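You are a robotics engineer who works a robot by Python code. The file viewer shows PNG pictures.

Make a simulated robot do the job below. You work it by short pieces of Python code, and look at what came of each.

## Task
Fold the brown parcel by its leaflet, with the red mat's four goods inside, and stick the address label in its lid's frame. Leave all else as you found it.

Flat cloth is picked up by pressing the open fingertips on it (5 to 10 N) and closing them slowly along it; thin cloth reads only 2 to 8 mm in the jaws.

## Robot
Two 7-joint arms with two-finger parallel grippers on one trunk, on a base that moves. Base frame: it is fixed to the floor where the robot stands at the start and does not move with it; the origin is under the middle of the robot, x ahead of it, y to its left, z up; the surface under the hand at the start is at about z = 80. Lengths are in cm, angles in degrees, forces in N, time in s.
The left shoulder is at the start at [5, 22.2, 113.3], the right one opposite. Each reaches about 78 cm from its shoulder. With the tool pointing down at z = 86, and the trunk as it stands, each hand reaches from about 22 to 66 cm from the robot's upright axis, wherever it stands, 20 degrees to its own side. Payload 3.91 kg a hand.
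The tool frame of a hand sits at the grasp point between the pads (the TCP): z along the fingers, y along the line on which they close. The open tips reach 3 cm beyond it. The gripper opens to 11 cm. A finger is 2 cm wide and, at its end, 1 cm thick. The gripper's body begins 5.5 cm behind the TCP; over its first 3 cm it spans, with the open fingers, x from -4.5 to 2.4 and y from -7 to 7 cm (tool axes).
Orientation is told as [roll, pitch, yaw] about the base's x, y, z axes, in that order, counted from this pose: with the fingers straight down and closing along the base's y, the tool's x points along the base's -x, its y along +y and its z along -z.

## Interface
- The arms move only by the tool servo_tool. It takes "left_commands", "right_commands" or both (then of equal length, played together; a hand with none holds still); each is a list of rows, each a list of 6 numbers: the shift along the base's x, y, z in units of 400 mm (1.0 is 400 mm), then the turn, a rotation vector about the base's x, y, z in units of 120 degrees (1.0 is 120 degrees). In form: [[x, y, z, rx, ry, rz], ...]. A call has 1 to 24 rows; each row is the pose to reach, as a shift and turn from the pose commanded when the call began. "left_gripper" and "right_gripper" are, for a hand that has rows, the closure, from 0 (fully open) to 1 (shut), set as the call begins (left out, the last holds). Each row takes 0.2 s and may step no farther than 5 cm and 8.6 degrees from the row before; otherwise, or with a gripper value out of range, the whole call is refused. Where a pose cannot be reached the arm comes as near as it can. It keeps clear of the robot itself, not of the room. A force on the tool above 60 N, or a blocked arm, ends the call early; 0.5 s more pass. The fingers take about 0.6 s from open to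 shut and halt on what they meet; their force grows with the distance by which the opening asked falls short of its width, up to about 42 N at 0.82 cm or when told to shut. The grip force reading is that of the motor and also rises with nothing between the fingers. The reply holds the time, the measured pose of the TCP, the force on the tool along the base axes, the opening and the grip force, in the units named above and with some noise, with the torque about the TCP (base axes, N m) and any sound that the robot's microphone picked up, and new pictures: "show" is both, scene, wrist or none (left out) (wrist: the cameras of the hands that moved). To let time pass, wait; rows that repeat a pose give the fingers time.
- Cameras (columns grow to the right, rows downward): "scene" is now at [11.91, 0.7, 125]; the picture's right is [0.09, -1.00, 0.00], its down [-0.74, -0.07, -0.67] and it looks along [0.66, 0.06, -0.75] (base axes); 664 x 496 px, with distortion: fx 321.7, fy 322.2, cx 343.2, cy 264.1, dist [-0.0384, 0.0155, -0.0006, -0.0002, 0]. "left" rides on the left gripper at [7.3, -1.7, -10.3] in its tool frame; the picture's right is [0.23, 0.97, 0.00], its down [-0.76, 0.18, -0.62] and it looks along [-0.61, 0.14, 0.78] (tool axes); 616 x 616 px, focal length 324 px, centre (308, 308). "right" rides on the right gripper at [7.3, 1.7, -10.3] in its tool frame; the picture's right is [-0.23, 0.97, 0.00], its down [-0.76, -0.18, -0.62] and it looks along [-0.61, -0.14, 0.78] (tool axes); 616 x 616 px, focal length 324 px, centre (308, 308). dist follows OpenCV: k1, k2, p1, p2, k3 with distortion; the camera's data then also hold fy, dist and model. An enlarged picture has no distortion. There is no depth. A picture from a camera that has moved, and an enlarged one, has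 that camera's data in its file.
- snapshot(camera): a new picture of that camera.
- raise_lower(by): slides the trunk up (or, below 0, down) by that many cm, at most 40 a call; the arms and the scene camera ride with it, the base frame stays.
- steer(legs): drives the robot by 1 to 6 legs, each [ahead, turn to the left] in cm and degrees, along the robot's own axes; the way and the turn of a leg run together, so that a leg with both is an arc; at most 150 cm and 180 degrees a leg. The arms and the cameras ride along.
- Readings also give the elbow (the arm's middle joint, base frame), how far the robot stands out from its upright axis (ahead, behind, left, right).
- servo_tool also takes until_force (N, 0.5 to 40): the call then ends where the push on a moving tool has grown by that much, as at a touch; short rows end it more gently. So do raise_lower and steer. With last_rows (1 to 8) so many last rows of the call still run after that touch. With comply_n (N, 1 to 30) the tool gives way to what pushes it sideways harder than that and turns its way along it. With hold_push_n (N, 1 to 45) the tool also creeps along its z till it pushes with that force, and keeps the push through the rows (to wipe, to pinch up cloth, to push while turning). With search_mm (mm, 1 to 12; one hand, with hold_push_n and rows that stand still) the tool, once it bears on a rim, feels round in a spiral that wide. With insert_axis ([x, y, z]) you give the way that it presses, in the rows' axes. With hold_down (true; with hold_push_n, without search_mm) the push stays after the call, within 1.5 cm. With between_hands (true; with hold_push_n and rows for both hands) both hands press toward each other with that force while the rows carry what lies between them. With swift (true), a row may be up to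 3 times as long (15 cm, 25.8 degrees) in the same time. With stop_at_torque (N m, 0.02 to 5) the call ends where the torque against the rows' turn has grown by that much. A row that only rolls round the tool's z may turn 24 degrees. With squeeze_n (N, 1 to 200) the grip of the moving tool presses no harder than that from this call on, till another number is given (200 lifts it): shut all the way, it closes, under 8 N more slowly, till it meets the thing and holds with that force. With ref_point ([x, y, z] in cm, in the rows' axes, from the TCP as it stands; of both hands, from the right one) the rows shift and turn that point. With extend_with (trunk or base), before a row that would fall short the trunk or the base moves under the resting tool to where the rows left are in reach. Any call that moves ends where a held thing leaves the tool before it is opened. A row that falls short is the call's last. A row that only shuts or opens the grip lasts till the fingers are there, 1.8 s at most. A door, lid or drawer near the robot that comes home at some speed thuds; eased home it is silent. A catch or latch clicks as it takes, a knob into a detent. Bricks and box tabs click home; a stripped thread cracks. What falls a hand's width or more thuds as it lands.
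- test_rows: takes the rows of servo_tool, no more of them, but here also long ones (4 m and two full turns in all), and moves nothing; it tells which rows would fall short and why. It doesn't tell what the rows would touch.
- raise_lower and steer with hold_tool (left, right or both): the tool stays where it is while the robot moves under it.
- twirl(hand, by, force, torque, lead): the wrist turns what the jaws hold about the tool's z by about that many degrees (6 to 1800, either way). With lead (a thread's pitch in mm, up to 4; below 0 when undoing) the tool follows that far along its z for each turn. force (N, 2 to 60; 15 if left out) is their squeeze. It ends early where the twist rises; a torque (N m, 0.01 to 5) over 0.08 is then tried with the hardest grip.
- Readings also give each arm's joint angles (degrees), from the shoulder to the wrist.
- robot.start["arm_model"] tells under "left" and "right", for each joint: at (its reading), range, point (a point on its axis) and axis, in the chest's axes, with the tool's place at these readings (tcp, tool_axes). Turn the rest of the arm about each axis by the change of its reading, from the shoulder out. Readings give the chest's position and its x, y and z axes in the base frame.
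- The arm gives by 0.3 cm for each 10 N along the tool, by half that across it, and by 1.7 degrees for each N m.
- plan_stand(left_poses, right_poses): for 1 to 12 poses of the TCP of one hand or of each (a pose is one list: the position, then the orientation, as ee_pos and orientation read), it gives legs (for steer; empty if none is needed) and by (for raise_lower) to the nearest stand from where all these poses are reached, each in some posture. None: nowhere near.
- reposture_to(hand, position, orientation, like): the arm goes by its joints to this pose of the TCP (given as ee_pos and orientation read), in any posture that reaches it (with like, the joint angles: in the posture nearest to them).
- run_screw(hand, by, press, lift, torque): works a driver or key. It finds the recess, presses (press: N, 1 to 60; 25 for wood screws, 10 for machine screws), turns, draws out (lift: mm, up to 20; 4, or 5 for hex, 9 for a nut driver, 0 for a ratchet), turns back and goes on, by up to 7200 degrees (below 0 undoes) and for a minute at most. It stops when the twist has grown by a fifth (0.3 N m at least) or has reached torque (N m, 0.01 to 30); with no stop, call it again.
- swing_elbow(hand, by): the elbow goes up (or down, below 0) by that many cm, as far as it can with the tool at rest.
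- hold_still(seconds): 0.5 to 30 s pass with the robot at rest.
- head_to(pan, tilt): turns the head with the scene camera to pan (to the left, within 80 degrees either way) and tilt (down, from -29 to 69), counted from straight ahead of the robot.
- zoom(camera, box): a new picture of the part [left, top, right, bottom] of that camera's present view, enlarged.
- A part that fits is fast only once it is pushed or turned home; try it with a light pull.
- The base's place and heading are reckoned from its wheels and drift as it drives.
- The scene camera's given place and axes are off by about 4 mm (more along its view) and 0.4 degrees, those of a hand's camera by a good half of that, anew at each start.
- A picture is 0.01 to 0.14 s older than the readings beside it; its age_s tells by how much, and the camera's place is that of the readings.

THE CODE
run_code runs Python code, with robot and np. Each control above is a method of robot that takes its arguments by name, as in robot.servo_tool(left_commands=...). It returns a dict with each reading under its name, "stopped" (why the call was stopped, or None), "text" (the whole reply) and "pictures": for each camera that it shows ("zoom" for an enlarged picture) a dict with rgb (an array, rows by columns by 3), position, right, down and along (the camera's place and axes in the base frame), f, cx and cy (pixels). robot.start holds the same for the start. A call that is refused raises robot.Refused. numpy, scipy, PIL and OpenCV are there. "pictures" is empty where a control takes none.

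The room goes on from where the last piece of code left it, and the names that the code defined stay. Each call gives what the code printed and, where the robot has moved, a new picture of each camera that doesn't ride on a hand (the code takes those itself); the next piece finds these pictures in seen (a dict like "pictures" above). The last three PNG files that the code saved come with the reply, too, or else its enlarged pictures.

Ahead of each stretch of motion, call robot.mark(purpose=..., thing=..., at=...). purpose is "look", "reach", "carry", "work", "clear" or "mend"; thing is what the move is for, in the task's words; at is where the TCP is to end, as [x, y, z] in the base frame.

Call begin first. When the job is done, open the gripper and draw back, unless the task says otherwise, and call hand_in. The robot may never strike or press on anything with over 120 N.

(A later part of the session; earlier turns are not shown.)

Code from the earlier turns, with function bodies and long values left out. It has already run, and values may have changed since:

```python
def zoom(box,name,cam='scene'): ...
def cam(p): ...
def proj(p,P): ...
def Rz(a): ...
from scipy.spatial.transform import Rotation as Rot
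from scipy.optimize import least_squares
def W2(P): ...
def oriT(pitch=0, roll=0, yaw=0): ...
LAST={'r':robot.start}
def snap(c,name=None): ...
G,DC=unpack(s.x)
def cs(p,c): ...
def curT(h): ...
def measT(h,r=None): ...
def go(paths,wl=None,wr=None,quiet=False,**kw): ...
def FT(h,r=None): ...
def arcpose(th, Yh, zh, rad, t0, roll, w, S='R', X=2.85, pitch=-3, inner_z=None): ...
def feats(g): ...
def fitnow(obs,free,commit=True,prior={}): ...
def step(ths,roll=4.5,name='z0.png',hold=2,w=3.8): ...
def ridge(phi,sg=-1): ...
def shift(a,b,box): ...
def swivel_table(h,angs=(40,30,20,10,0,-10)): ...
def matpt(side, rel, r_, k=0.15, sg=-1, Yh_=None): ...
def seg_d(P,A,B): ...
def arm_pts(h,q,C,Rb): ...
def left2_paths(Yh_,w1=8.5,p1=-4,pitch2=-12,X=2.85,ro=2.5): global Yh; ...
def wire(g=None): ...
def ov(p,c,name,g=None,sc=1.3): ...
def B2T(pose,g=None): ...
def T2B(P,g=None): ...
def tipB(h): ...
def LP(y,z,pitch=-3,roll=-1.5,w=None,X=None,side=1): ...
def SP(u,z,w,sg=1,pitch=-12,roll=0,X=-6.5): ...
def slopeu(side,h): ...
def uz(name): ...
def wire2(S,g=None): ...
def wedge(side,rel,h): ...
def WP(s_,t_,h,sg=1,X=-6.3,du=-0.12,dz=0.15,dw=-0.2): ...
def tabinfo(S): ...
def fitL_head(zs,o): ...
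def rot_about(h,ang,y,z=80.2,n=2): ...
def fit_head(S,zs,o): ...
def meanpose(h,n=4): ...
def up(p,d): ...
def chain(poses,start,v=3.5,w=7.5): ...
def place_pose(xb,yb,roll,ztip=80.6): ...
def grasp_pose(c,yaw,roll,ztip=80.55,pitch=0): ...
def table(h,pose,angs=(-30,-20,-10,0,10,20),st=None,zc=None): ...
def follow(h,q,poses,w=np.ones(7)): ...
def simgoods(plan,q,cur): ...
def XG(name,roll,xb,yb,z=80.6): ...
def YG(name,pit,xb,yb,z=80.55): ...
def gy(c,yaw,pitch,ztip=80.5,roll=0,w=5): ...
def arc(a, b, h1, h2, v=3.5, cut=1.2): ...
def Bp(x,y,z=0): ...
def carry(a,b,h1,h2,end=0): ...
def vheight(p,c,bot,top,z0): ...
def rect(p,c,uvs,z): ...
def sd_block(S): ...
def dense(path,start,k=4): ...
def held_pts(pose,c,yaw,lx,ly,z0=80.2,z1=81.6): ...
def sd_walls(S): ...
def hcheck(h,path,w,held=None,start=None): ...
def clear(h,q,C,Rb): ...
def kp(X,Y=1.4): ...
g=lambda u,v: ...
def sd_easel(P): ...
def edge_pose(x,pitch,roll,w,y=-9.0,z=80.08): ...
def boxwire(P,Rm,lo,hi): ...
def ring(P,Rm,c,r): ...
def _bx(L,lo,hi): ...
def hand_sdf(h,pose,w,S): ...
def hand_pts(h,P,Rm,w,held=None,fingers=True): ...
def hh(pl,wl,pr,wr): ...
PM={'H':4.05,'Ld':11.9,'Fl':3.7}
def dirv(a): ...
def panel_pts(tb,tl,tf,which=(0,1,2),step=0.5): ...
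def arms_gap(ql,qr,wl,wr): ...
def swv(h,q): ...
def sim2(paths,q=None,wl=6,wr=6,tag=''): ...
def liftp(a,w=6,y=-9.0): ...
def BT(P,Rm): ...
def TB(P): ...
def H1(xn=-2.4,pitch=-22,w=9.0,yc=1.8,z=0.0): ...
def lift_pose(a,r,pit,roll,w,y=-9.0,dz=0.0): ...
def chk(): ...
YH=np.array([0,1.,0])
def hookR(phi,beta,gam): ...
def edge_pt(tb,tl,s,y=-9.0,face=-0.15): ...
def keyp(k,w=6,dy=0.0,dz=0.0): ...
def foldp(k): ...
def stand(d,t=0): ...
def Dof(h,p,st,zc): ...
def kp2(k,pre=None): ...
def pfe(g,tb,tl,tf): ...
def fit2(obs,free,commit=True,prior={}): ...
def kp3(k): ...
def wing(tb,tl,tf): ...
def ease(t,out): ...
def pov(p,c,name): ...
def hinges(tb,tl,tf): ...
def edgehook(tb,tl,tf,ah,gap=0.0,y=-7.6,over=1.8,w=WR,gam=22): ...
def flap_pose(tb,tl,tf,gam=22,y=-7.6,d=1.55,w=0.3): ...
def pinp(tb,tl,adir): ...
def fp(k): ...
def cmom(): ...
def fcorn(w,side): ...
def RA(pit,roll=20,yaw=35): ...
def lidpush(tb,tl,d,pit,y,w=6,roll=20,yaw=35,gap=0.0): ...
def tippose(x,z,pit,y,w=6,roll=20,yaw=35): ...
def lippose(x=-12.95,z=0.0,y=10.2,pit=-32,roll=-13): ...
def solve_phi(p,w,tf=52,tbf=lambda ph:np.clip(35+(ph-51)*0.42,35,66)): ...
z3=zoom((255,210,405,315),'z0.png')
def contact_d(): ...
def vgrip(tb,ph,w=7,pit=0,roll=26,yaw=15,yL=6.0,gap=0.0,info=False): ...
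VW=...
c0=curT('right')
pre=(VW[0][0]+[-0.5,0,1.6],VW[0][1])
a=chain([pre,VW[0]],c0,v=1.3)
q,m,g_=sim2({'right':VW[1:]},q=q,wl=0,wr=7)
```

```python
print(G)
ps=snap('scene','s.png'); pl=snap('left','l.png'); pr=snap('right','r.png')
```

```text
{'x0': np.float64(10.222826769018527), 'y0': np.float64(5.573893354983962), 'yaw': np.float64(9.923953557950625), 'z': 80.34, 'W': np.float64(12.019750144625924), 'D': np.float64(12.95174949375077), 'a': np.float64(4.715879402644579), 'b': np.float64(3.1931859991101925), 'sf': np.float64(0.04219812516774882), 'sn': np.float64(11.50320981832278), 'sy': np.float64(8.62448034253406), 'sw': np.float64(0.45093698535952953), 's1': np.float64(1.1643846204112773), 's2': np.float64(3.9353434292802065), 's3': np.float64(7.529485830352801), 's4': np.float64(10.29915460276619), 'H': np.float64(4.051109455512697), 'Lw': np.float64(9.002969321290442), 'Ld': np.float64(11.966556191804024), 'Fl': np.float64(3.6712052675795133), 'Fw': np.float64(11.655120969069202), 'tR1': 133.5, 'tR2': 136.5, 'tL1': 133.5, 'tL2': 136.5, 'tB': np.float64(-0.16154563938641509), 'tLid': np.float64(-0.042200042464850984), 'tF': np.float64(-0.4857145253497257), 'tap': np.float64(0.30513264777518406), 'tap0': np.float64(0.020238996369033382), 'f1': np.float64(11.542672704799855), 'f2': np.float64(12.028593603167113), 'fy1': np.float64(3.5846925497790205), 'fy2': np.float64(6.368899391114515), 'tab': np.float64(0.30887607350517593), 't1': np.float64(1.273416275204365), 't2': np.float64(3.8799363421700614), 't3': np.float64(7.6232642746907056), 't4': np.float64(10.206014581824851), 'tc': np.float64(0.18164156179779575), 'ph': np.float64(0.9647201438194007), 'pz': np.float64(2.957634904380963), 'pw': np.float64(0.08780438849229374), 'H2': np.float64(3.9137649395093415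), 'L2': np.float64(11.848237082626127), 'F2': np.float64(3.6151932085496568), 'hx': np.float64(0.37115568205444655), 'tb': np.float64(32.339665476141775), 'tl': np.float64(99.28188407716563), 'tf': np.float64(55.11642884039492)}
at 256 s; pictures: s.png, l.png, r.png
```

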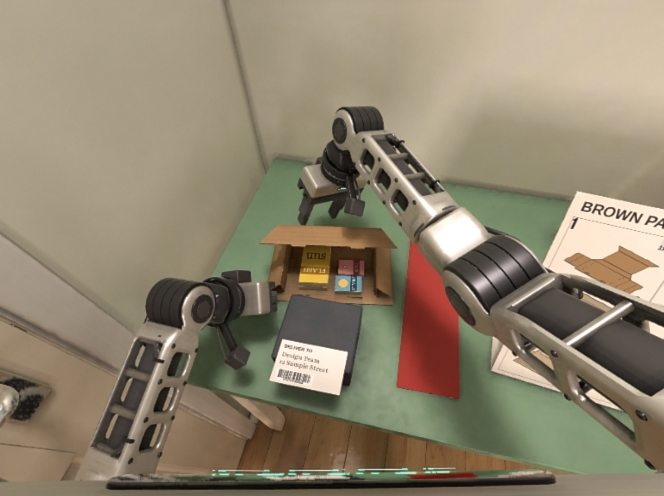

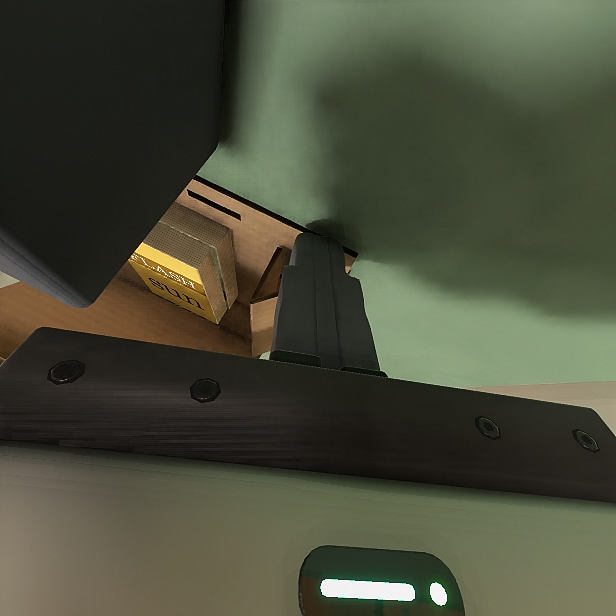

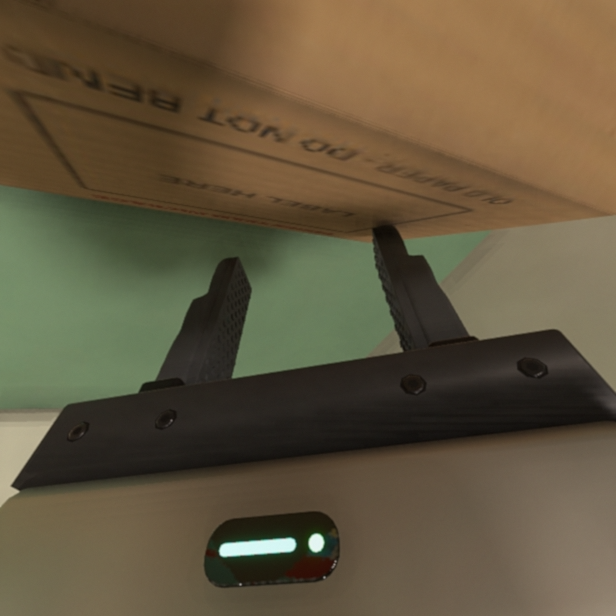

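```python
def showB(p):
    P=TB(p[0]); Rm=Rz(-G['yaw'])@p[1]
    return P.round(2), Rm[:,2].round(2), Rm[:,1].round(2)
print('cur',showB(curT('right')),showB(measT('right')))
print('pre',showB(pre))
for v in VW: print(showB(v))
print(len(a))
for tb,ph in [(36,134),(50,137),(65,141),(78,146),(90,152),(90,180)]:
    vgrip(tb,ph,info=True)
print(PM)
print(showB(curT('left')),showB(measT('left')))
zoom([240,190,420,330],'z.png','scene')
```

```text
cur (array([2.87, 2.06, 8.25]), array([ 0.06,  0.34, -0.94]), array([-0.55,  0.8 ,  0.25])) (array([2.73, 1.96, 8.25]), array([ 0.06,  0.34, -0.94]), array([-0.55,  0.8 ,  0.25]))
pre (array([3.79, 1.94, 6.37]), array([-0.  ,  0.44, -0.9 ]), array([-0.26,  0.87,  0.42]))
(array([4.29, 1.86, 4.77]), array([-0.  ,  0.44, -0.9 ]), array([-0.26,  0.87,  0.42]))
(array([3.72, 1.86, 5.36]), array([-0.  ,  0.44, -0.9 ]), array([-0.26,  0.87,  0.42]))
(array([3.07, 1.86, 5.87]), array([-0.  ,  0.44, -0.9 ]), array([-0.26,  0.87,  0.42]))
(array([2.21, 1.86, 6.21]), array([-0.  ,  0.44, -0.9 ]), array([-0.26,  0.87,  0.42]))
(array([1.37, 1.86, 6.25]), array([-0.  ,  0.44, -0.9 ]), array([-0.26,  0.87,  0.42]))
(array([0.55, 1.86, 6.09]), array([-0.  ,  0.44, -0.9 ]), array([-0.26,  0.87,  0.42]))
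5
tb 36 phi 134 d 2.54 overlap 1.06 right tip [ 3.71 -0.13  1.08] low 0.82
tb 50 phi 137 d 2.41 overlap 1.24 right tip [ 3.06 -0.13  1.6 ] low 1.34
tb 65 phi 141 d 2.25 overlap 1.45 right tip [ 2.2  -0.13  1.93] low 1.67
tb 78 phi 146 d 2.10 overlap 1.69 right tip [ 1.35 -0.13  1.98] low 1.72
tb 90 phi 152 d 1.96 overlap 1.94 right tip [ 0.54 -0.13  1.82] low 1.55
tb 90 phi 180 d 1.66 overlap 2.84 right tip [ 0.54 -0.13  0.91] low 0.65
{'H': np.float64(3.9137649395093415), 'Ld': np.float64(11.848237082626127), 'Fl': np.float64(3.6151932085496568)}
(array([-13.96,  11.04,   2.15]), array([ 0.51, -0.28, -0.82]), array([ 0.03,  0.95, -0.31])) (array([-14.01,  11.14,   2.79]), array([ 0.52, -0.29, -0.81]), array([ 0.04,  0.95, -0.31]))
at 256 s; pictures: z.png
```

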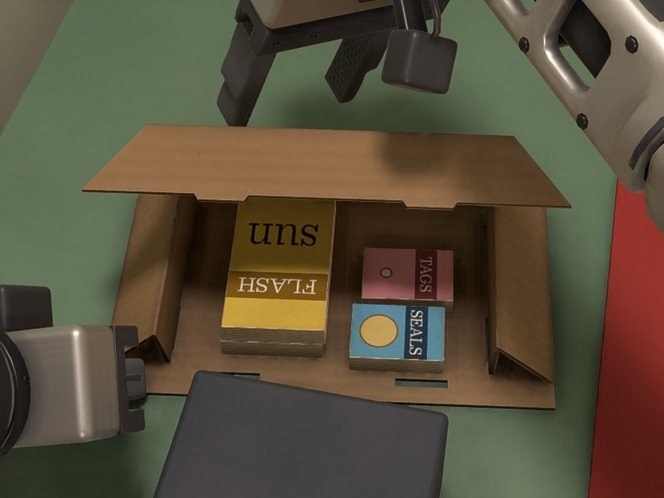

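```python
robot.mark(purpose='work',thing="close the parcel's lid, step 6",at=list(W2(VW[-1][0])))
c0=curT('right')
a=chain([pre,VW[0]],c0,v=1.3)+chain(VW[1:3],VW[0],v=0.6)
q,m,gap=sim2({'right':a},wl=0,wr=7)
r=go({'right':a},wr=7)
print(FT('right'),FT('left'))
zoom([240,190,420,330],'z.png','scene'); pr=snap('right','r.png'); pl=snap('left','l.png')
```

```text
{} gap 13.3  {'right': (8, 10)} {'r': ([50, -11, -23, 40, 34, -80, 9], 'sw11')}
right T [13.    7.83 86.32] o [25.0, -6.6, -15.8] F [ 3.  -0.7  1.3] w 7.03 g 0.4 q [50.0, -11.0, -22.0, 40.0, 34.0, -80.0, 9.0] elb [ -9. -17. 105.]
stopped None t 257.9 []
(array([ 3.05, -0.75,  1.3 ]), array([ 0.038, -0.047, -0.04 ])) (array([ 0.07,  0.7 , 12.  ]), array([ 0.04 , -0.097,  0.04 ]))
at 258 s; pictures: scene, z.png, r.png, l.png
```

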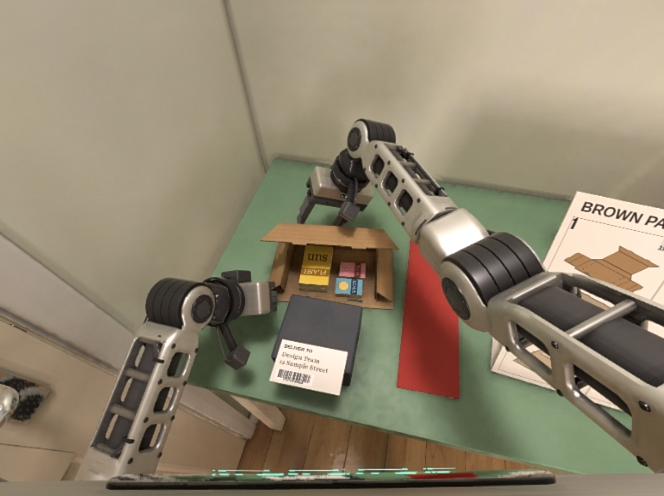

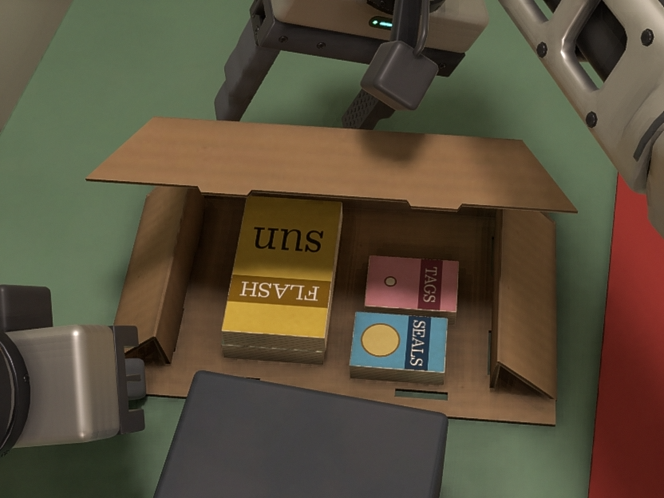

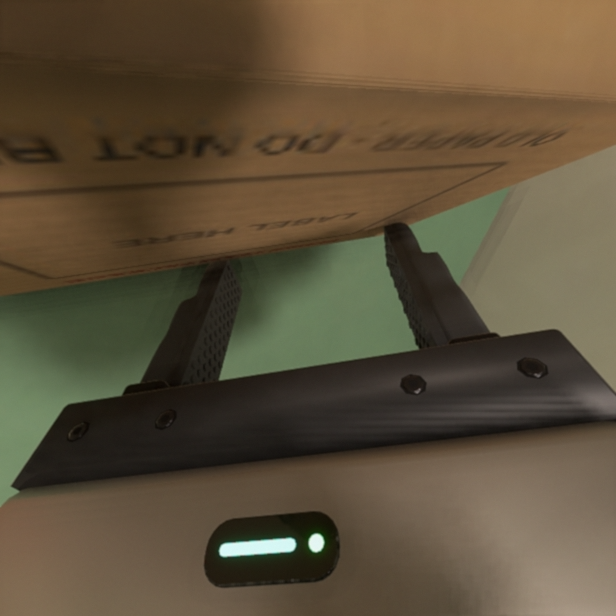

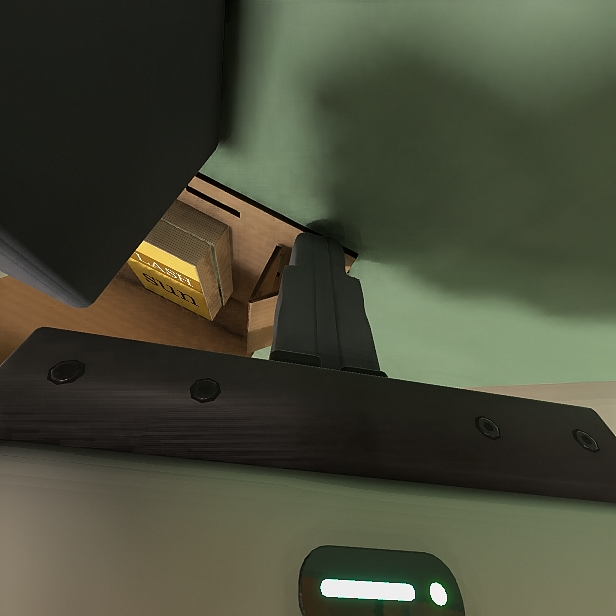

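```python
zs=zoom([240,190,420,330],'z.png','scene')
Z=70/ 1
obs=[('s',zs,{'frontR':(556,423),'flapLO':(86,180),'flapRO':(577,211),'flcLO':(154,118),'flcRO':(523,141),'t2LO':(202,192),'t3RO':(457,210),'fsBR':(448,392),'fsAR':(395,389)}),
     ('l',pl,{'frontL':(358,256)})]
G0=dict(G)
try:
    fit2(obs,['x0','y0','yaw','tb','tl','tf'],commit=False)
except Exception as e: print(e)
P,Rm=measT('left'); C=TB(np.array([[x,y,z] for x in (-.96,.96) for y,z in ((-1,2.6),(-.6,2.97),(.6,2.97),(1,2.6))])@Rm.T+P); print(C.round(2))
```

```text
{'x0': (9.68, 0.04), 'y0': (5.18, 0.03), 'yaw': (7.94, 0.14), 'tb': (45.62, 2.06), 'tl': (83.89, 2.15), 'tf': (54.34, 1.42)} rms 6.95
[[-11.88   9.57   1.48]
 [-11.68   9.84   1.06]
 [-11.63  10.98   0.69]
 [-11.81  11.47   0.86]
 [-13.53   9.32   0.52]
 [-13.32   9.59   0.1 ]
 [-13.27  10.73  -0.28]
 [-13.45  11.22  -0.1 ]]
at 258 s; pictures: z.png
```

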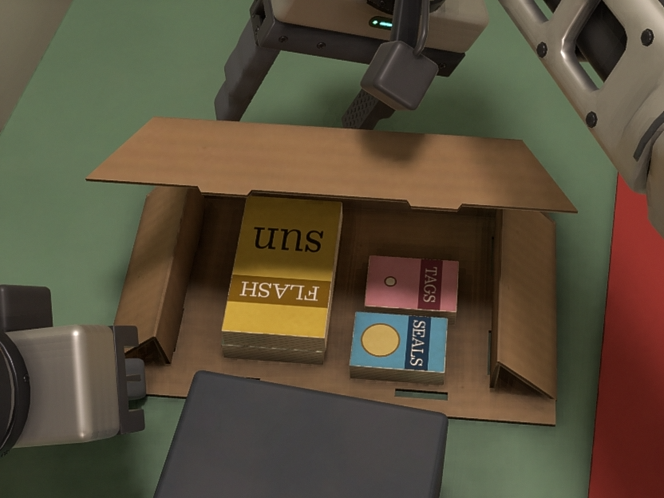

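```python
obs=[('s',zs,{'frontR':(556,423),'flapLO':(86,180),'flapRO':(577,211),'flcLO':(154,118),'flcRO':(523,141),'t3LO':(202,192),'t2LO':(246,195),'t2RO':(412,207),'t3RO':(457,210),'fsDR':(395,396),'fsCR':(448,399)}),
     ('l',pl,{'frontL':(358,256)})]
fit2(obs,['x0','y0','yaw','tb','tl','tf'],commit=True)
pov(zs,'s','o1.png'); pov(pr,'r','o2.png'); pov(pl,'l','o3.png'); contact_d()
```

```text
{'x0': (9.73, 0.04), 'y0': (5.06, 0.03), 'yaw': (8.02, 0.14), 'tb': (27.71, 2.1), 'tl': (101.0, 1.99), 'tf': (60.57, 1.49)} rms 1.32
left tip [1.67 6.38 4.68] d 3.72 off 0.05 | right tip [3.68 0.27 1.71] corner [3.84 0.   1.66]
at 258 s; pictures: o1.png, o2.png, o3.png
```

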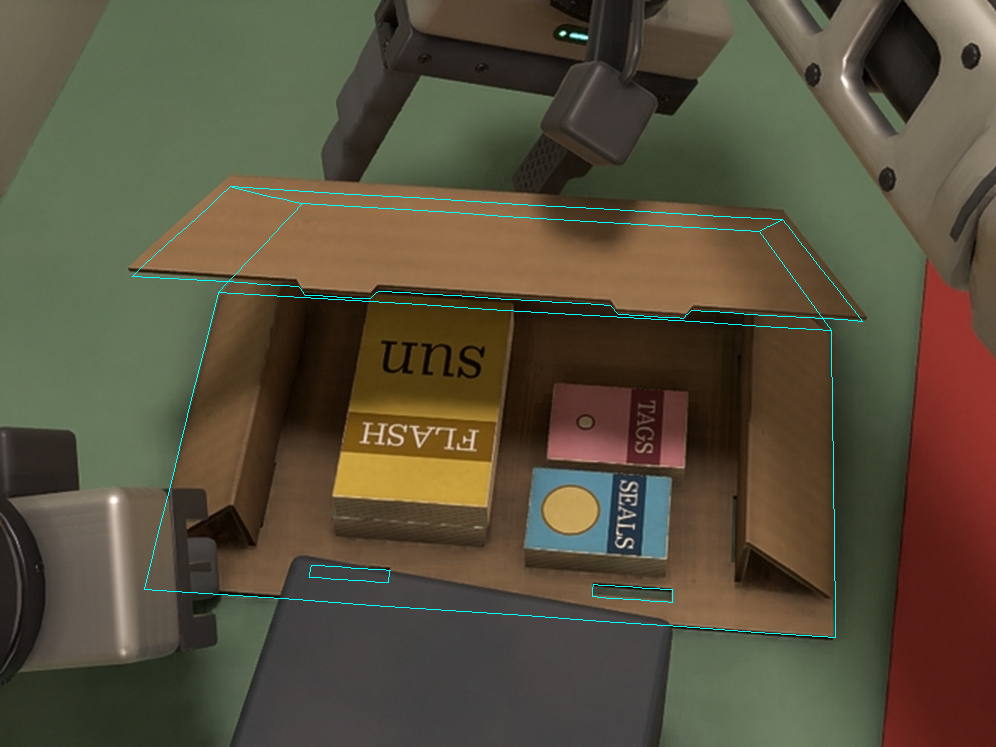

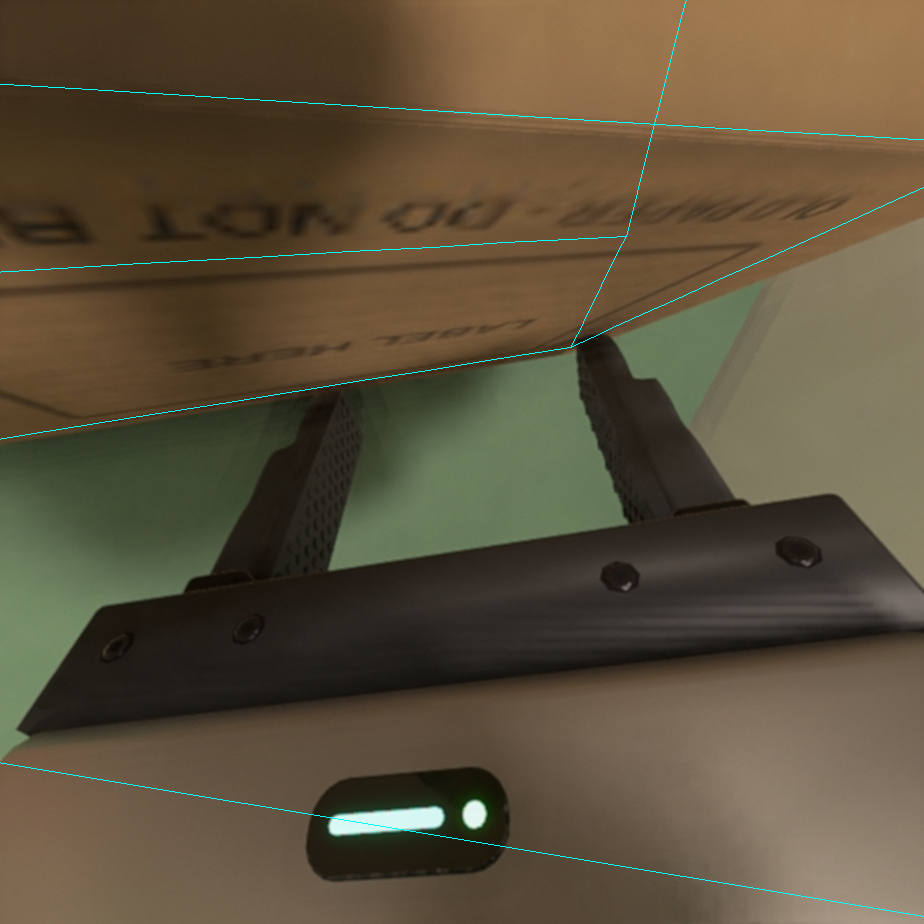

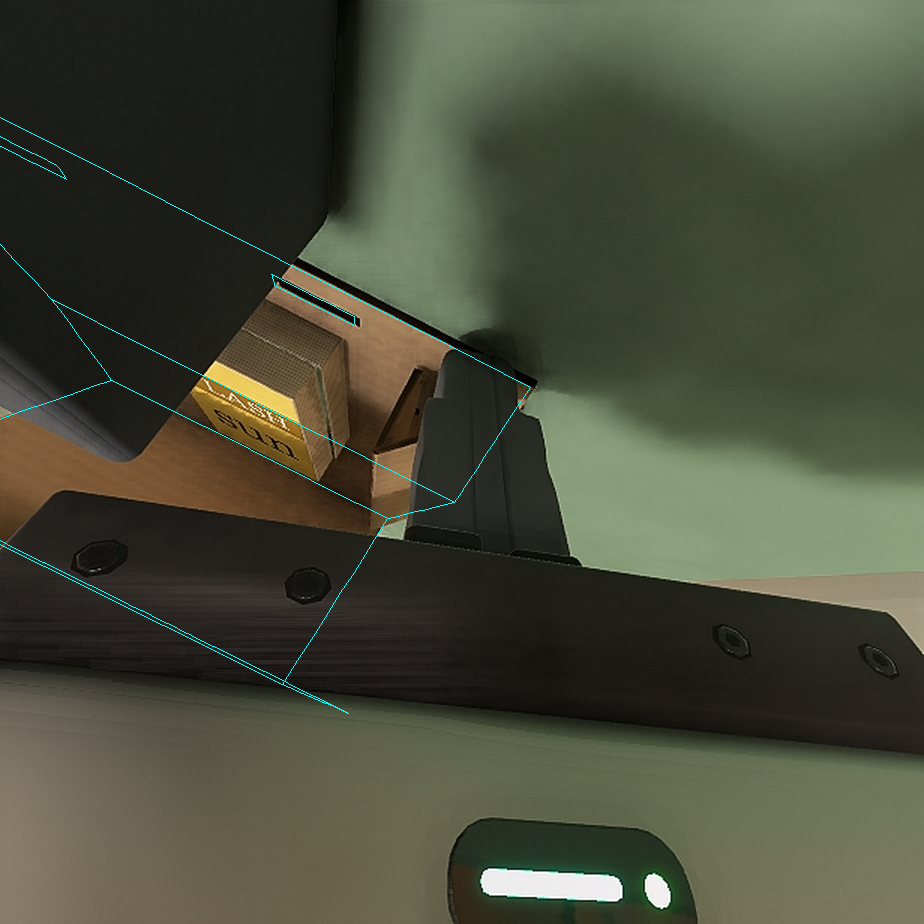

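```python
zr=zoom([150,170,450,370],'zr.png','right')
```

```text
at 258 s; pictures: zr.png
```

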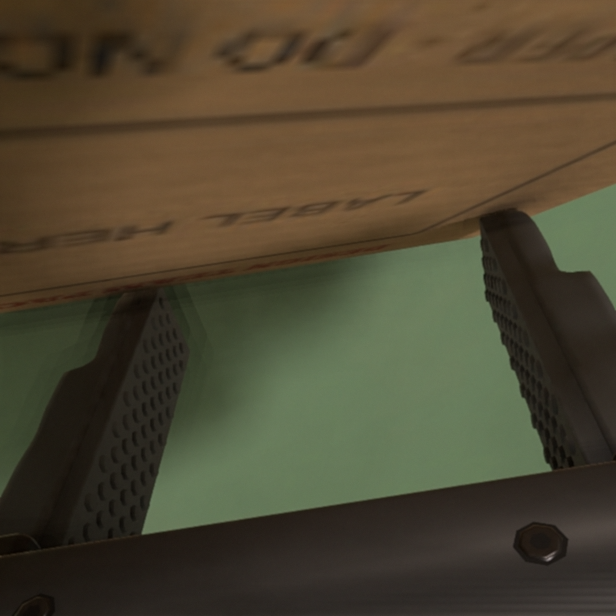

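```python
def fit3(obs,lines,free,commit=True,prior={}):
    def r_(x):
        g=dict(G); g.update(zip(free,x)); F=pfe(g,g['tb'],g['tl'],g['tf'])
        e=[((proj(cs(p,c),W2([F[k] for k in o]))-np.array(list(o.values())))/max(1,p['f']/900)).ravel() for c,p,o in obs]
        for c,p,(ka,kb),uvs in lines:
            pc=cs(p,c); C,R=cam(pc); A,B=W2([F[ka],F[kb]]); n=np.cross(A-C,B-C); n/=np.linalg.norm(n); n=R@n
            uv=np.array(uvs,float); d=np.c_[(uv[:,0]-p['cx'])/p['f'],(uv[:,1]-p['cy'])/p['f'],np.ones(len(uv))]
            e.append(d@n/np.hypot(n[0],n[1])*p['f']/max(1,p['f']/900))
        return np.concatenate(e+[[(g[k]-v)/sd] for k,(v,sd) in prior.items()])
    s=least_squares(r_,[G[k] for k in free]); sd=np.sqrt(np.diag(np.linalg.pinv(s.jac.T@s.jac)))
    print({k:(round(float(v),2),round(float(e),2)) for k,v,e in zip(free,s.x,sd)},'rms',round(float(np.sqrt(np.mean(s.fun**2))),2), s.fun.round(1))
    if commit: G.update(zip(free,s.x))
lines=[('r',zr,('lidLO','lidRO'),[(0,311),(240,273),(470,238)]),('r',zr,('lidLO','flcLO'),[(535,214),(614,183)])]
fit3(obs,lines,['x0','y0','yaw','tb','tl','tf'])
contact_d()
```

```text
{'x0': (9.71, 0.01), 'y0': (5.0, 0.02), 'yaw': (7.64, 0.1), 'tb': (33.7, 1.68), 'tl': (94.65, 1.61), 'tf': (64.4, 1.37)} rms 1.64 [ 0.2  2.6 -0.5 -0.7 -0.3  0.8 -1.8 -2.4  0.3 -1.7 -0.3  0.5 -1.1  0.4
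 -0.2 -0.2 -1.2 -0.3 -0.9  1.8 -0.6  2.6 -4.7  2.6  2.1  1.5 -0.4  1.4
  2.3]
left tip [1.65 6.45 4.68] d 3.32 off -0.04 | right tip [3.71 0.35 1.71] corner [3.63 0.   2.01]
at 258 s; pictures: none, as the robot has not moved
```

```python
spec=[(33.7,128.4,34,17,6.45,0.1),(45,132,33,18,6.9,-0.1),(60,138,31,20,7.4,-0.2),(75,145,29,22,7.8,-0.25),(90,152,26,23,8.1,-0.3)]
VW=[vgrip(tb,ph,roll=ro,yaw=yw,yL=yl,gap=g,info=True) for tb,ph,ro,yw,yl,g in spec]
print(showB(vgrip(33.7,128.4,roll=26,yaw=17.3,yL=6.45,info=True)),showB(measT('right')),showB(curT('right')))
for v in VW: print(showB(v))
c0=curT('right')
a=chain([VW[0]],c0,v=0.8,w=3)+chain(VW[1:],VW[0],v=0.5)
q,m,gap=sim2({'right':a},wl=0,wr=7); print(len(a))
for (tb,ph,*_),v in zip(spec,VW):
    S=panel_pts(tb,ph-tb,60,which=(1,2),step=0.3); d=hand_sdf('right',v,7,S); i=d.argmin()
    L=(S-v[0])@v[1]; far=L[:,2]<-1
    print(tb,'min sdf %.2f'%d.min(),'body/upper %.2f'%d[far].min() if far.any() else '', 'left %.2f'%hand_sdf('left',measT('left'),0,S).min())
```

```text
tb 33.7 phi 128.4 d 3.08 overlap 1.27 right tip [3.9  0.85 0.74] low 0.36
tb 45 phi 132 d 3.32 overlap 1.09 right tip [3.21 1.27 1.52] low 1.15
tb 60 phi 138 d 3.42 overlap 1.01 right tip [2.3  1.71 2.22] low 1.88
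tb 75 phi 145 d 3.43 overlap 1.08 right tip [1.3  2.07 2.54] low 2.24
tb 90 phi 152 d 3.35 overlap 1.14 right tip [0.24 2.26 2.61] low 2.37
tb 33.7 phi 128.4 d 3.30 overlap 0.28 right tip [3.8  0.39 1.73] low 1.47
(array([3.66, 2.38, 6.  ]), array([-0.  ,  0.44, -0.9 ]), array([-0.3 ,  0.86,  0.42])) (array([3.64, 2.37, 5.98]), array([-0.01,  0.44, -0.9 ]), array([-0.29,  0.86,  0.42])) (array([3.58, 2.48, 5.87]), array([-0.02,  0.44, -0.9 ]), array([-0.29,  0.86,  0.42]))
(array([3.78, 2.22, 5.25]), array([ 0.  ,  0.56, -0.83]), array([-0.29,  0.79,  0.53]))
(array([3.03, 2.72, 6.  ]), array([ 0.  ,  0.54, -0.84]), array([-0.31,  0.8 ,  0.52]))
(array([1.99, 3.31, 6.64]), array([-0.  ,  0.52, -0.86]), array([-0.34,  0.81,  0.48]))
(array([0.87, 3.81, 6.9 ]), array([-0.  ,  0.48, -0.87]), array([-0.37,  0.81,  0.45]))
(array([-0.25,  4.21,  6.87]), array([-0.  ,  0.44, -0.9 ]), array([-0.39,  0.83,  0.4 ]))
 {} gap 9.8  {'right': (8, 7)} {'r': ([42, -10, -26, 58, 32, -85, 11], 'sw10')}
15
33.7 min sdf 0.16 body/upper 0.82 left 6.16
45 min sdf 0.04 body/upper 1.50 left 5.15
60 min sdf -0.04 body/upper 2.03 left 3.65
75 min sdf -0.04 body/upper 2.42 left 2.68
90 min sdf -0.09 body/upper 2.93 left 1.77
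at 258 s; pictures: none, as the robot has not moved
```

```python
spec=[(33.7,128.4,35,17,6.5,0.1),(45,132,34,18,7.0,-0.1),(60,138,32,20,7.5,-0.2),(75,145,30,22,7.9,-0.25),(90,152,27,23,8.1,-0.3)]
VW=[vgrip(tb,ph,roll=ro,yaw=yw,yL=yl,gap=g) for tb,ph,ro,yw,yl,g in spec]
robot.mark(purpose='work',thing="close the parcel's lid, step 6",at=list(W2(VW[2][0])))
a=chain([VW[0]],c0,v=0.8,w=3.5)+chain(VW[1:3],VW[0],v=0.5)
r=go({'right':a},wr=7)
print(FT('right'),FT('left'))
zs=zoom([240,190,420,330],'z.png','scene'); pr=snap('right','r.png'); pl=snap('left','l.png')
```

```text
right T [11.72  8.31 86.88] o [29.4, -11.3, -14.1] F [ 9.5 -3.9  0.9] w 7.07 g 3.5 q [44.0, -9.0, -22.0, 52.0, 36.0, -80.0, 7.0] elb [-11. -18. 102.]
stopped None t 260.1 []
(array([ 9.47, -3.91,  0.9 ]), array([-0.072, -0.277,  0.12 ])) (array([-1.77,  1.4 , 12.9 ]), array([ 0.052, -0.112,  0.04 ]))
at 260 s; pictures: scene, z.png, r.png, l.png
```

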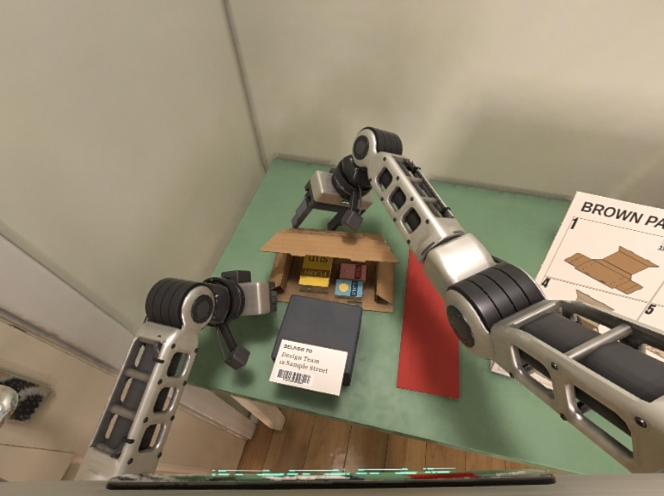

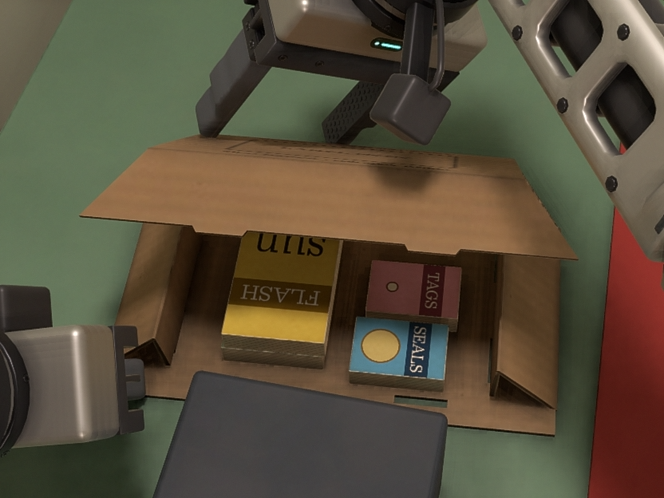

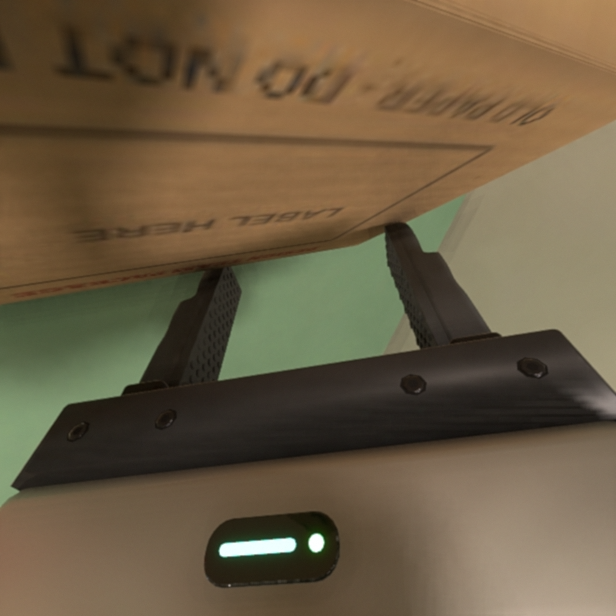

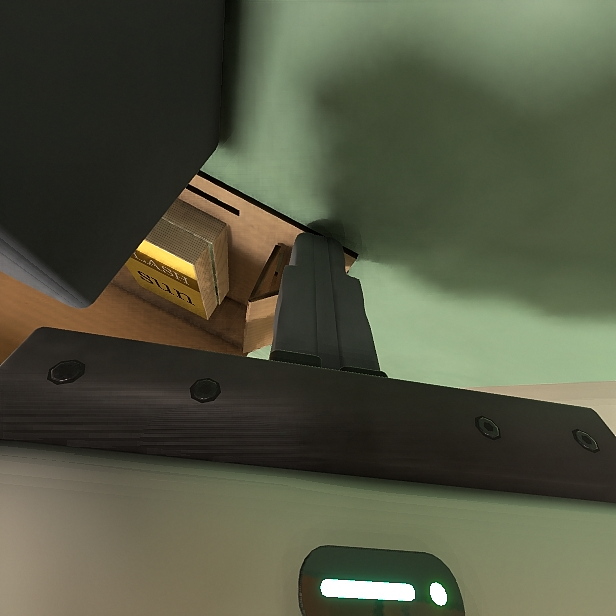

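```python
zr=zoom([150,170,450,370],'zr.png','right')
obs=[('s',zs,{'frontR':(556,433),'flapLO':(80,215),'flapRO':(578,259),'flcLO':(151,148),'flcRO':(514,163),'t3LO':(196,231),'t2LO':(241,235),'t2RO':(408,250),'t3RO':(458,255),'fsDR':(395,402),'fsCR':(447,406)}),
     ('l',pl,{'frontL':(358,256)})]
lines=[('r',pr,('lidLO','lidRO'),[(0,303),(180,273),(340,247)]),('r',pr,('lidLO','flcLO'),[(420,217),(614,112)])]
fit3(obs,lines,['x0','y0','yaw','tb','tl','tf'])
contact_d(); print(showB(measT('right')),showB(curT('right')))
pov(zs,'s','o1.png'); pov(pr,'r','o2.png')
```

```text
{'x0': (9.32, 0.03), 'y0': (4.84, 0.03), 'yaw': (7.4, 0.12), 'tb': (48.36, 1.49), 'tl': (86.45, 1.5), 'tf': (65.59, 1.51)} rms 3.29 [ 0.8  1.3 -0.4  2.9 -1.2 -3.7 -5.   0.6  7.8  9.3  0.8  1.8 -0.4  1.1
  1.2 -1.1 -3.3 -2.5 -0.9  2.9  0.4  3.1 -0.8  1.5  4.7  1.8 -1.4  4.2
 -4.9]
left tip [0.71 7.25 5.53] d 3.55 off 0.20 | right tip [3.24 1.53 2.1 ] corner [2.97 0.   2.77]
(array([2.83, 3.13, 6.54]), array([ 0.02,  0.52, -0.85]), array([-0.35,  0.8 ,  0.48])) (array([2.38, 3.51, 6.57]), array([-0.  ,  0.53, -0.85]), array([-0.35,  0.8 ,  0.5 ]))
at 260 s; pictures: zr.png, o1.png, o2.png
```

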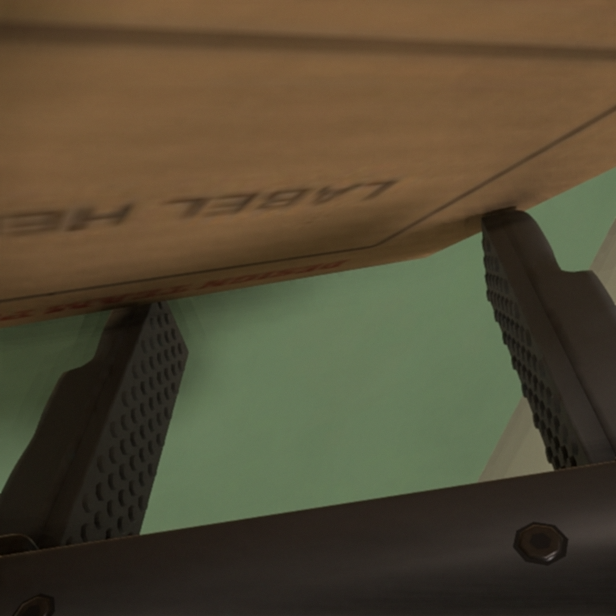

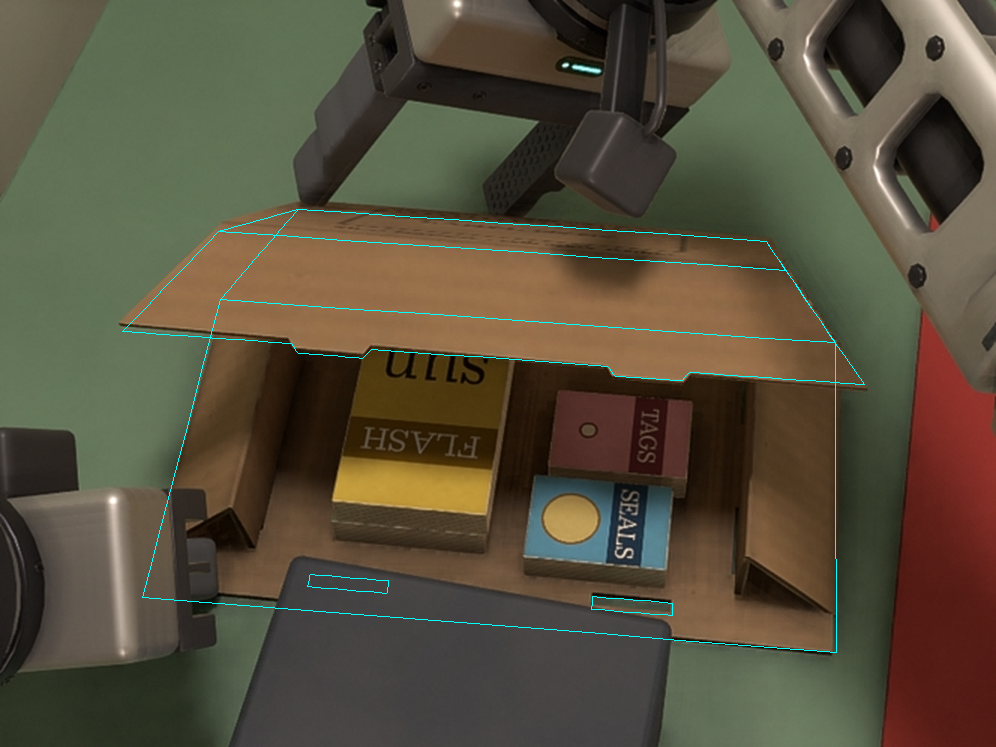

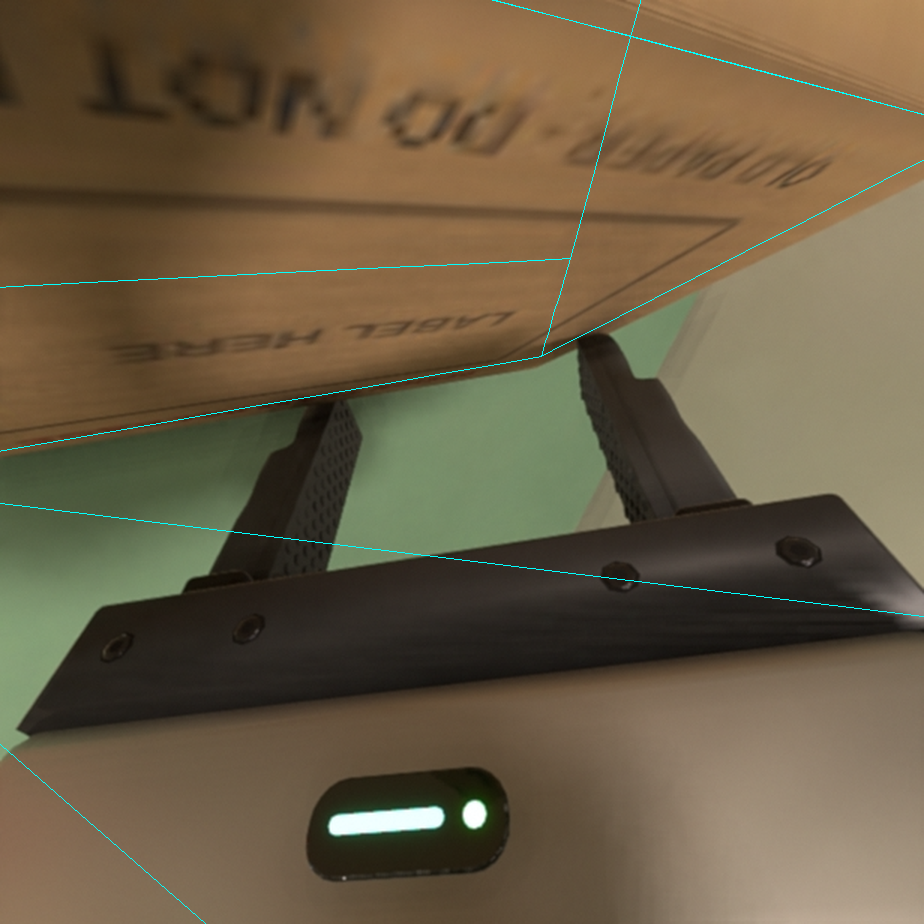

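```python
z1=zoom([340,240,410,315],'z1.png','scene'); z2=zoom([250,235,320,310],'z2.png','scene'); z3=zoom([150,150,390,390],'z3.png','left')
```

```text
at 260 s; pictures: z1.png, z2.png, z3.png
```

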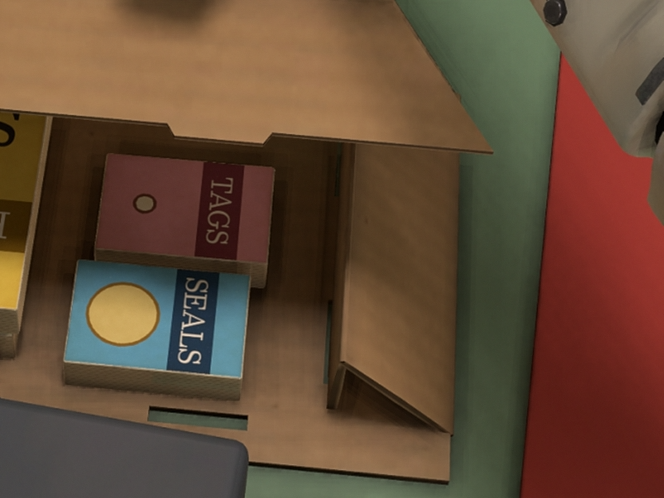

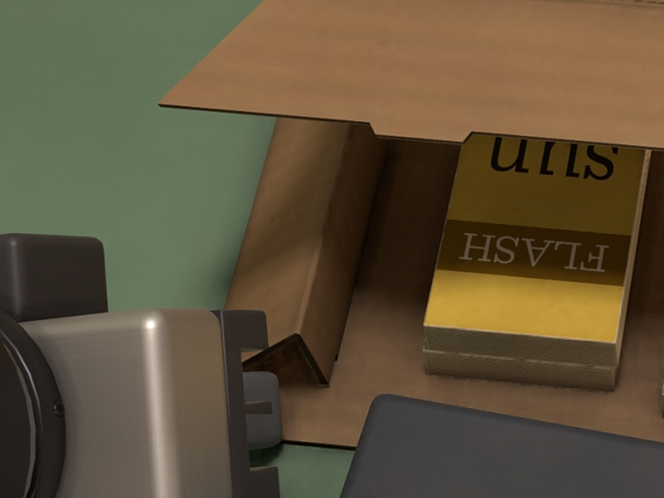

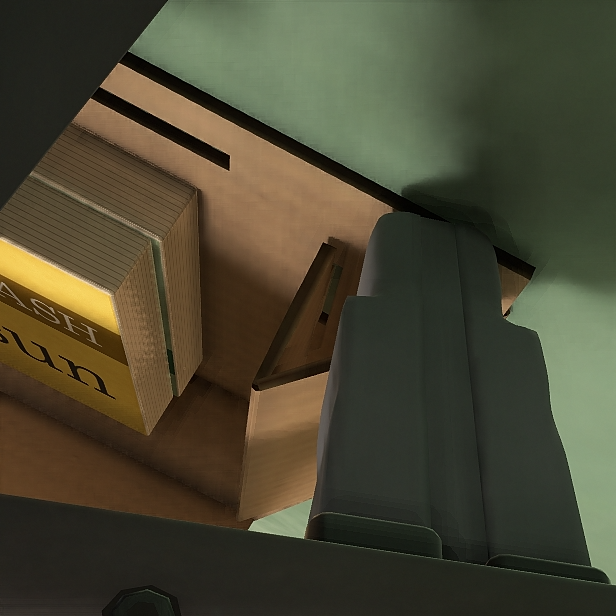

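```python
G.setdefault('tp',0.0); G.setdefault('tr',0.0)
def pfe(g,tb,tl,tf):
    h0=np.array([g.get('hx',0.1),0,-0.16]); h1_=h0+g['H2']*dirv(tb); h2=h1_+g['L2']*dirv(tb+tl); h3=h2+g['F2']*dirv(tb+tl+tf); F={}
    for S,s in (('L',1),('R',-1)):
        for suf,k in (('',0.15),('O',-0.15)):
            F['back'+S+suf]=h0+k*dirv(tb/2+90)+[0,s*12.02,0]; F['lid'+S+suf]=h1_+k*dirv(tb+tl/2+90)+[0,s*9.03,0]; F['flc'+S+suf]=h2+k*dirv(tb+tl+tf/2+90)+[0,s*9.03,0]; F['flap'+S+suf]=h3+k*dirv(tb+tl+tf+90)+[0,s*11.63,0]
            for nm,y,dd in (('t1',3.7,0),('t2',3.95,0.3),('t3',6.0,0.3),('t4',6.25,0)): F[nm+S+suf]=h3+dd*dirv(tb+tl+tf)+k*dirv(tb+tl+tf+90)+[0,s*y,0]
        F['front'+S]=np.array([-12.95,s*12.02,0]); F['fsA'+S]=np.array([-11.54,s*3.58,0]); F['fsB'+S]=np.array([-11.54,s*6.37,0]); F['fsC'+S]=np.array([-12.03,s*6.37,0]); F['fsD'+S]=np.array([-12.03,s*3.58,0])
    piv=np.array([-12.95,12.02,-0.3]); Rt=Rot.from_euler('xy',[-g.get('tr',0),-g.get('tp',0)],degrees=True).as_matrix()
    return {k:Rz(g['yaw'])@(Rt@(v-piv)+piv)+[g['x0'],g['y0'],g['z']] for k,v in F.items()}
obs=[('s',z1,{'frontR':(448,480),'flapRO':(492,152),'fsAR':(149,407),'fsBR':(247,415),'t2RO':(173,135),'t3RO':(265,143)}),
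     ('s',z2,{'flapLO':(160,103),'t3LO':(375,134),'t2LO':(464,141)}),
     ('s',zs,{'flcLO':(151,148),'flcRO':(514,163)}),
     ('l',z3,{'frontL':(529,279),'fsBL':(229,169),'fsCL':(229,156)})]
lines=[('r',zr,('lidLO','lidRO'),[(0,328),(240,287),(425,257)]),('r',zr,('lidLO','flcLO'),[(440,252),(530,208),(614,168)]),
       ('s',z2,('frontL','frontR'),[(285,440),(355,446)]),('s',z1,('frontL','frontR'),[(250,462)]),('l',z3,('frontL','frontR'),[(122,63),(390,207)]),('s',z1,('frontR','backR'),[(458,160)]),('s',z2,('frontL','backL'),[(276,120),(226,305)])]
fit3(obs,lines,['x0','y0','yaw','tb','tl','tf','tp','tr'])
pov(zs,'s','o1.png')
```

```text
{'x0': (9.4, 0.02), 'y0': (4.8, 0.03), 'yaw': (7.08, 0.12), 'tb': (50.46, 1.01), 'tl': (83.6, 1.08), 'tf': (71.68, 1.95), 'tp': (0.31, 0.12), 'tr': (-0.2, 0.12)} rms 2.61 [ 1.7  0.7 -0.7 -3.1 -0.   1.2  0.7  1.4  2.4 -1.2 -1.6 -1.8  1.1  1.1
  2.7  0.2 -0.7 -0.  -4.5 -2.5  9.   8.1  1.3  1.2 -0.4  2.9 -0.4 -0.4
  2.2  0.6 -2.2  2.2  0.4 -0.3 -3.7 -3.7 -1.1  2.8 -0.3  1.8  1.6  1.3]
at 260 s; pictures: o1.png
```

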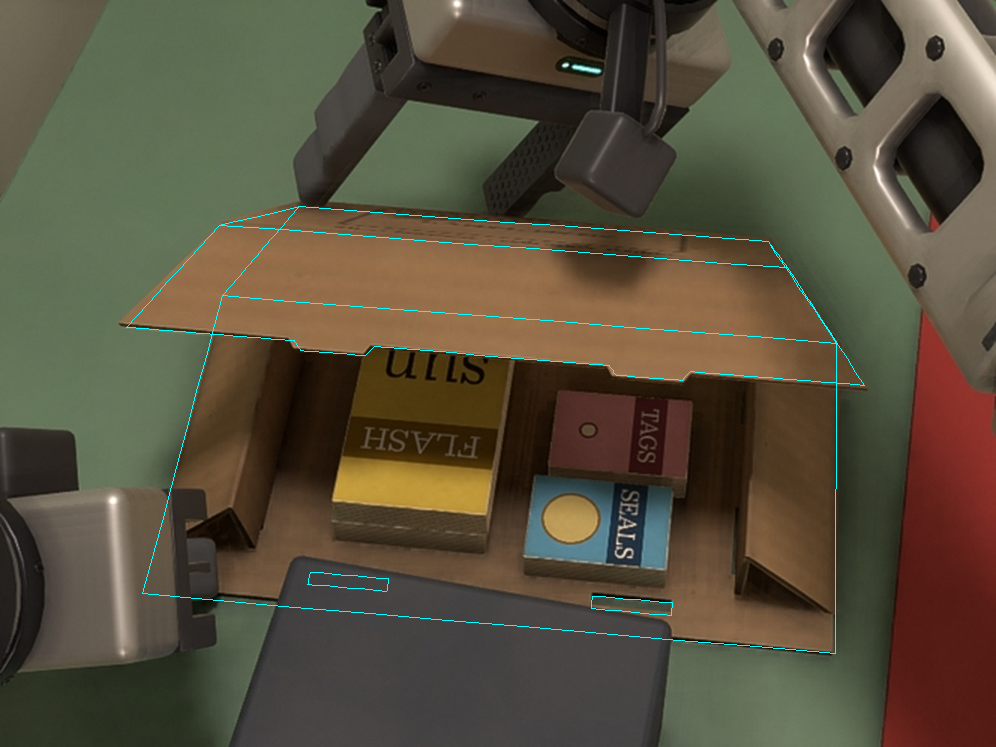

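```python
obs[2]=('s',zs,{'flcLO':(151,148),'flcRO':(524,179),'lidRO':(514,163)})
fit3(obs,lines,['x0','y0','yaw','tb','tl','tf','tp','tr']); contact_d()
G['tp']=G['tr']=0.0
spec=[(63,140,32,20,7.9,-0.35),(76,146,31,21,8.2,-0.35),(89,152,30,22,8.4,-0.35)]
VW=[vgrip(tb,ph,roll=ro,yaw=yw,yL=yl,gap=g,info=True) for tb,ph,ro,yw,yl,g in spec]
c0=curT('right'); print(showB(c0)); [print(showB(v)) for v in VW]
a=chain(VW,c0,v=0.5)
l0=curT('left'); l1=(l0[0]+np.array([0.1,0,-0.4]),l0[1])
q,m,gap=sim2({'right':a,'left':[l1]},wl=0,wr=7); print(len(a))
S=panel_pts(89,63,62,which=(1,2),step=0.3); print('left clear',hand_sdf('left',measT('left'),0,S).min())
```

```text
{'x0': (9.42, 0.02), 'y0': (4.76, 0.03), 'yaw': (6.89, 0.11), 'tb': (51.66, 0.93), 'tl': (82.82, 1.0), 'tf': (64.12, 1.58), 'tp': (0.57, 0.12), 'tr': (-0.59, 0.11)} rms 1.68 [ 1.5  2.1  1.5 -0.8  0.1  1.8  0.8  2.3  3.6  0.  -0.1 -0.4 -0.   0.5
  2.4  0.2 -0.7  0.2 -3.1 -0.9  2.7 -0.7 -0.7 -4.1 -0.3  2.7 -0.1  2.6
  0.1 -0.6  0.5  0.6 -0.9  0.9  0.7  1.4 -3.1 -3.3 -1.9  1.4  0.5  1.5
  1.3  1.1]
left tip [0.56 7.35 5.53] d 3.44 off 0.09 | right tip [3.13 1.65 2.1 ] corner [2.8  0.   2.91]
tb 63 phi 140 d 3.51 overlap 1.14 right tip [1.97 2.27 2.18] low 1.84
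tb 76 phi 146 d 3.37 overlap 1.39 right tip [1.14 2.55 2.25] low 1.92
tb 89 phi 152 d 3.28 overlap 1.60 right tip [0.26 2.73 2.15] low 1.84
(array([2.26, 3.62, 6.57]), array([-0.01,  0.53, -0.85]), array([-0.35,  0.79,  0.5 ]))
(array([1.66, 3.79, 6.64]), array([ 0.  ,  0.53, -0.85]), array([-0.34,  0.8 ,  0.5 ]))
(array([0.77, 4.14, 6.67]), array([-0.  ,  0.52, -0.86]), array([-0.36,  0.8 ,  0.48]))
(array([-0.17,  4.39,  6.54]), array([ 0.  ,  0.5 , -0.87]), array([-0.37,  0.8 ,  0.46]))
 {'lblock': 0.1} gap 10.1  {'right': (8, 6), 'left': (8, 3)} {'r': ([39, -10, -24, 60, 33, -83, 11], 'sw8'), 'l': ([-9, 7, -11, 114, 17, -70, 13], 'sw7')}
6
left clear 1.6584638271161183
at 260 s; pictures: none, as the robot has not moved
```

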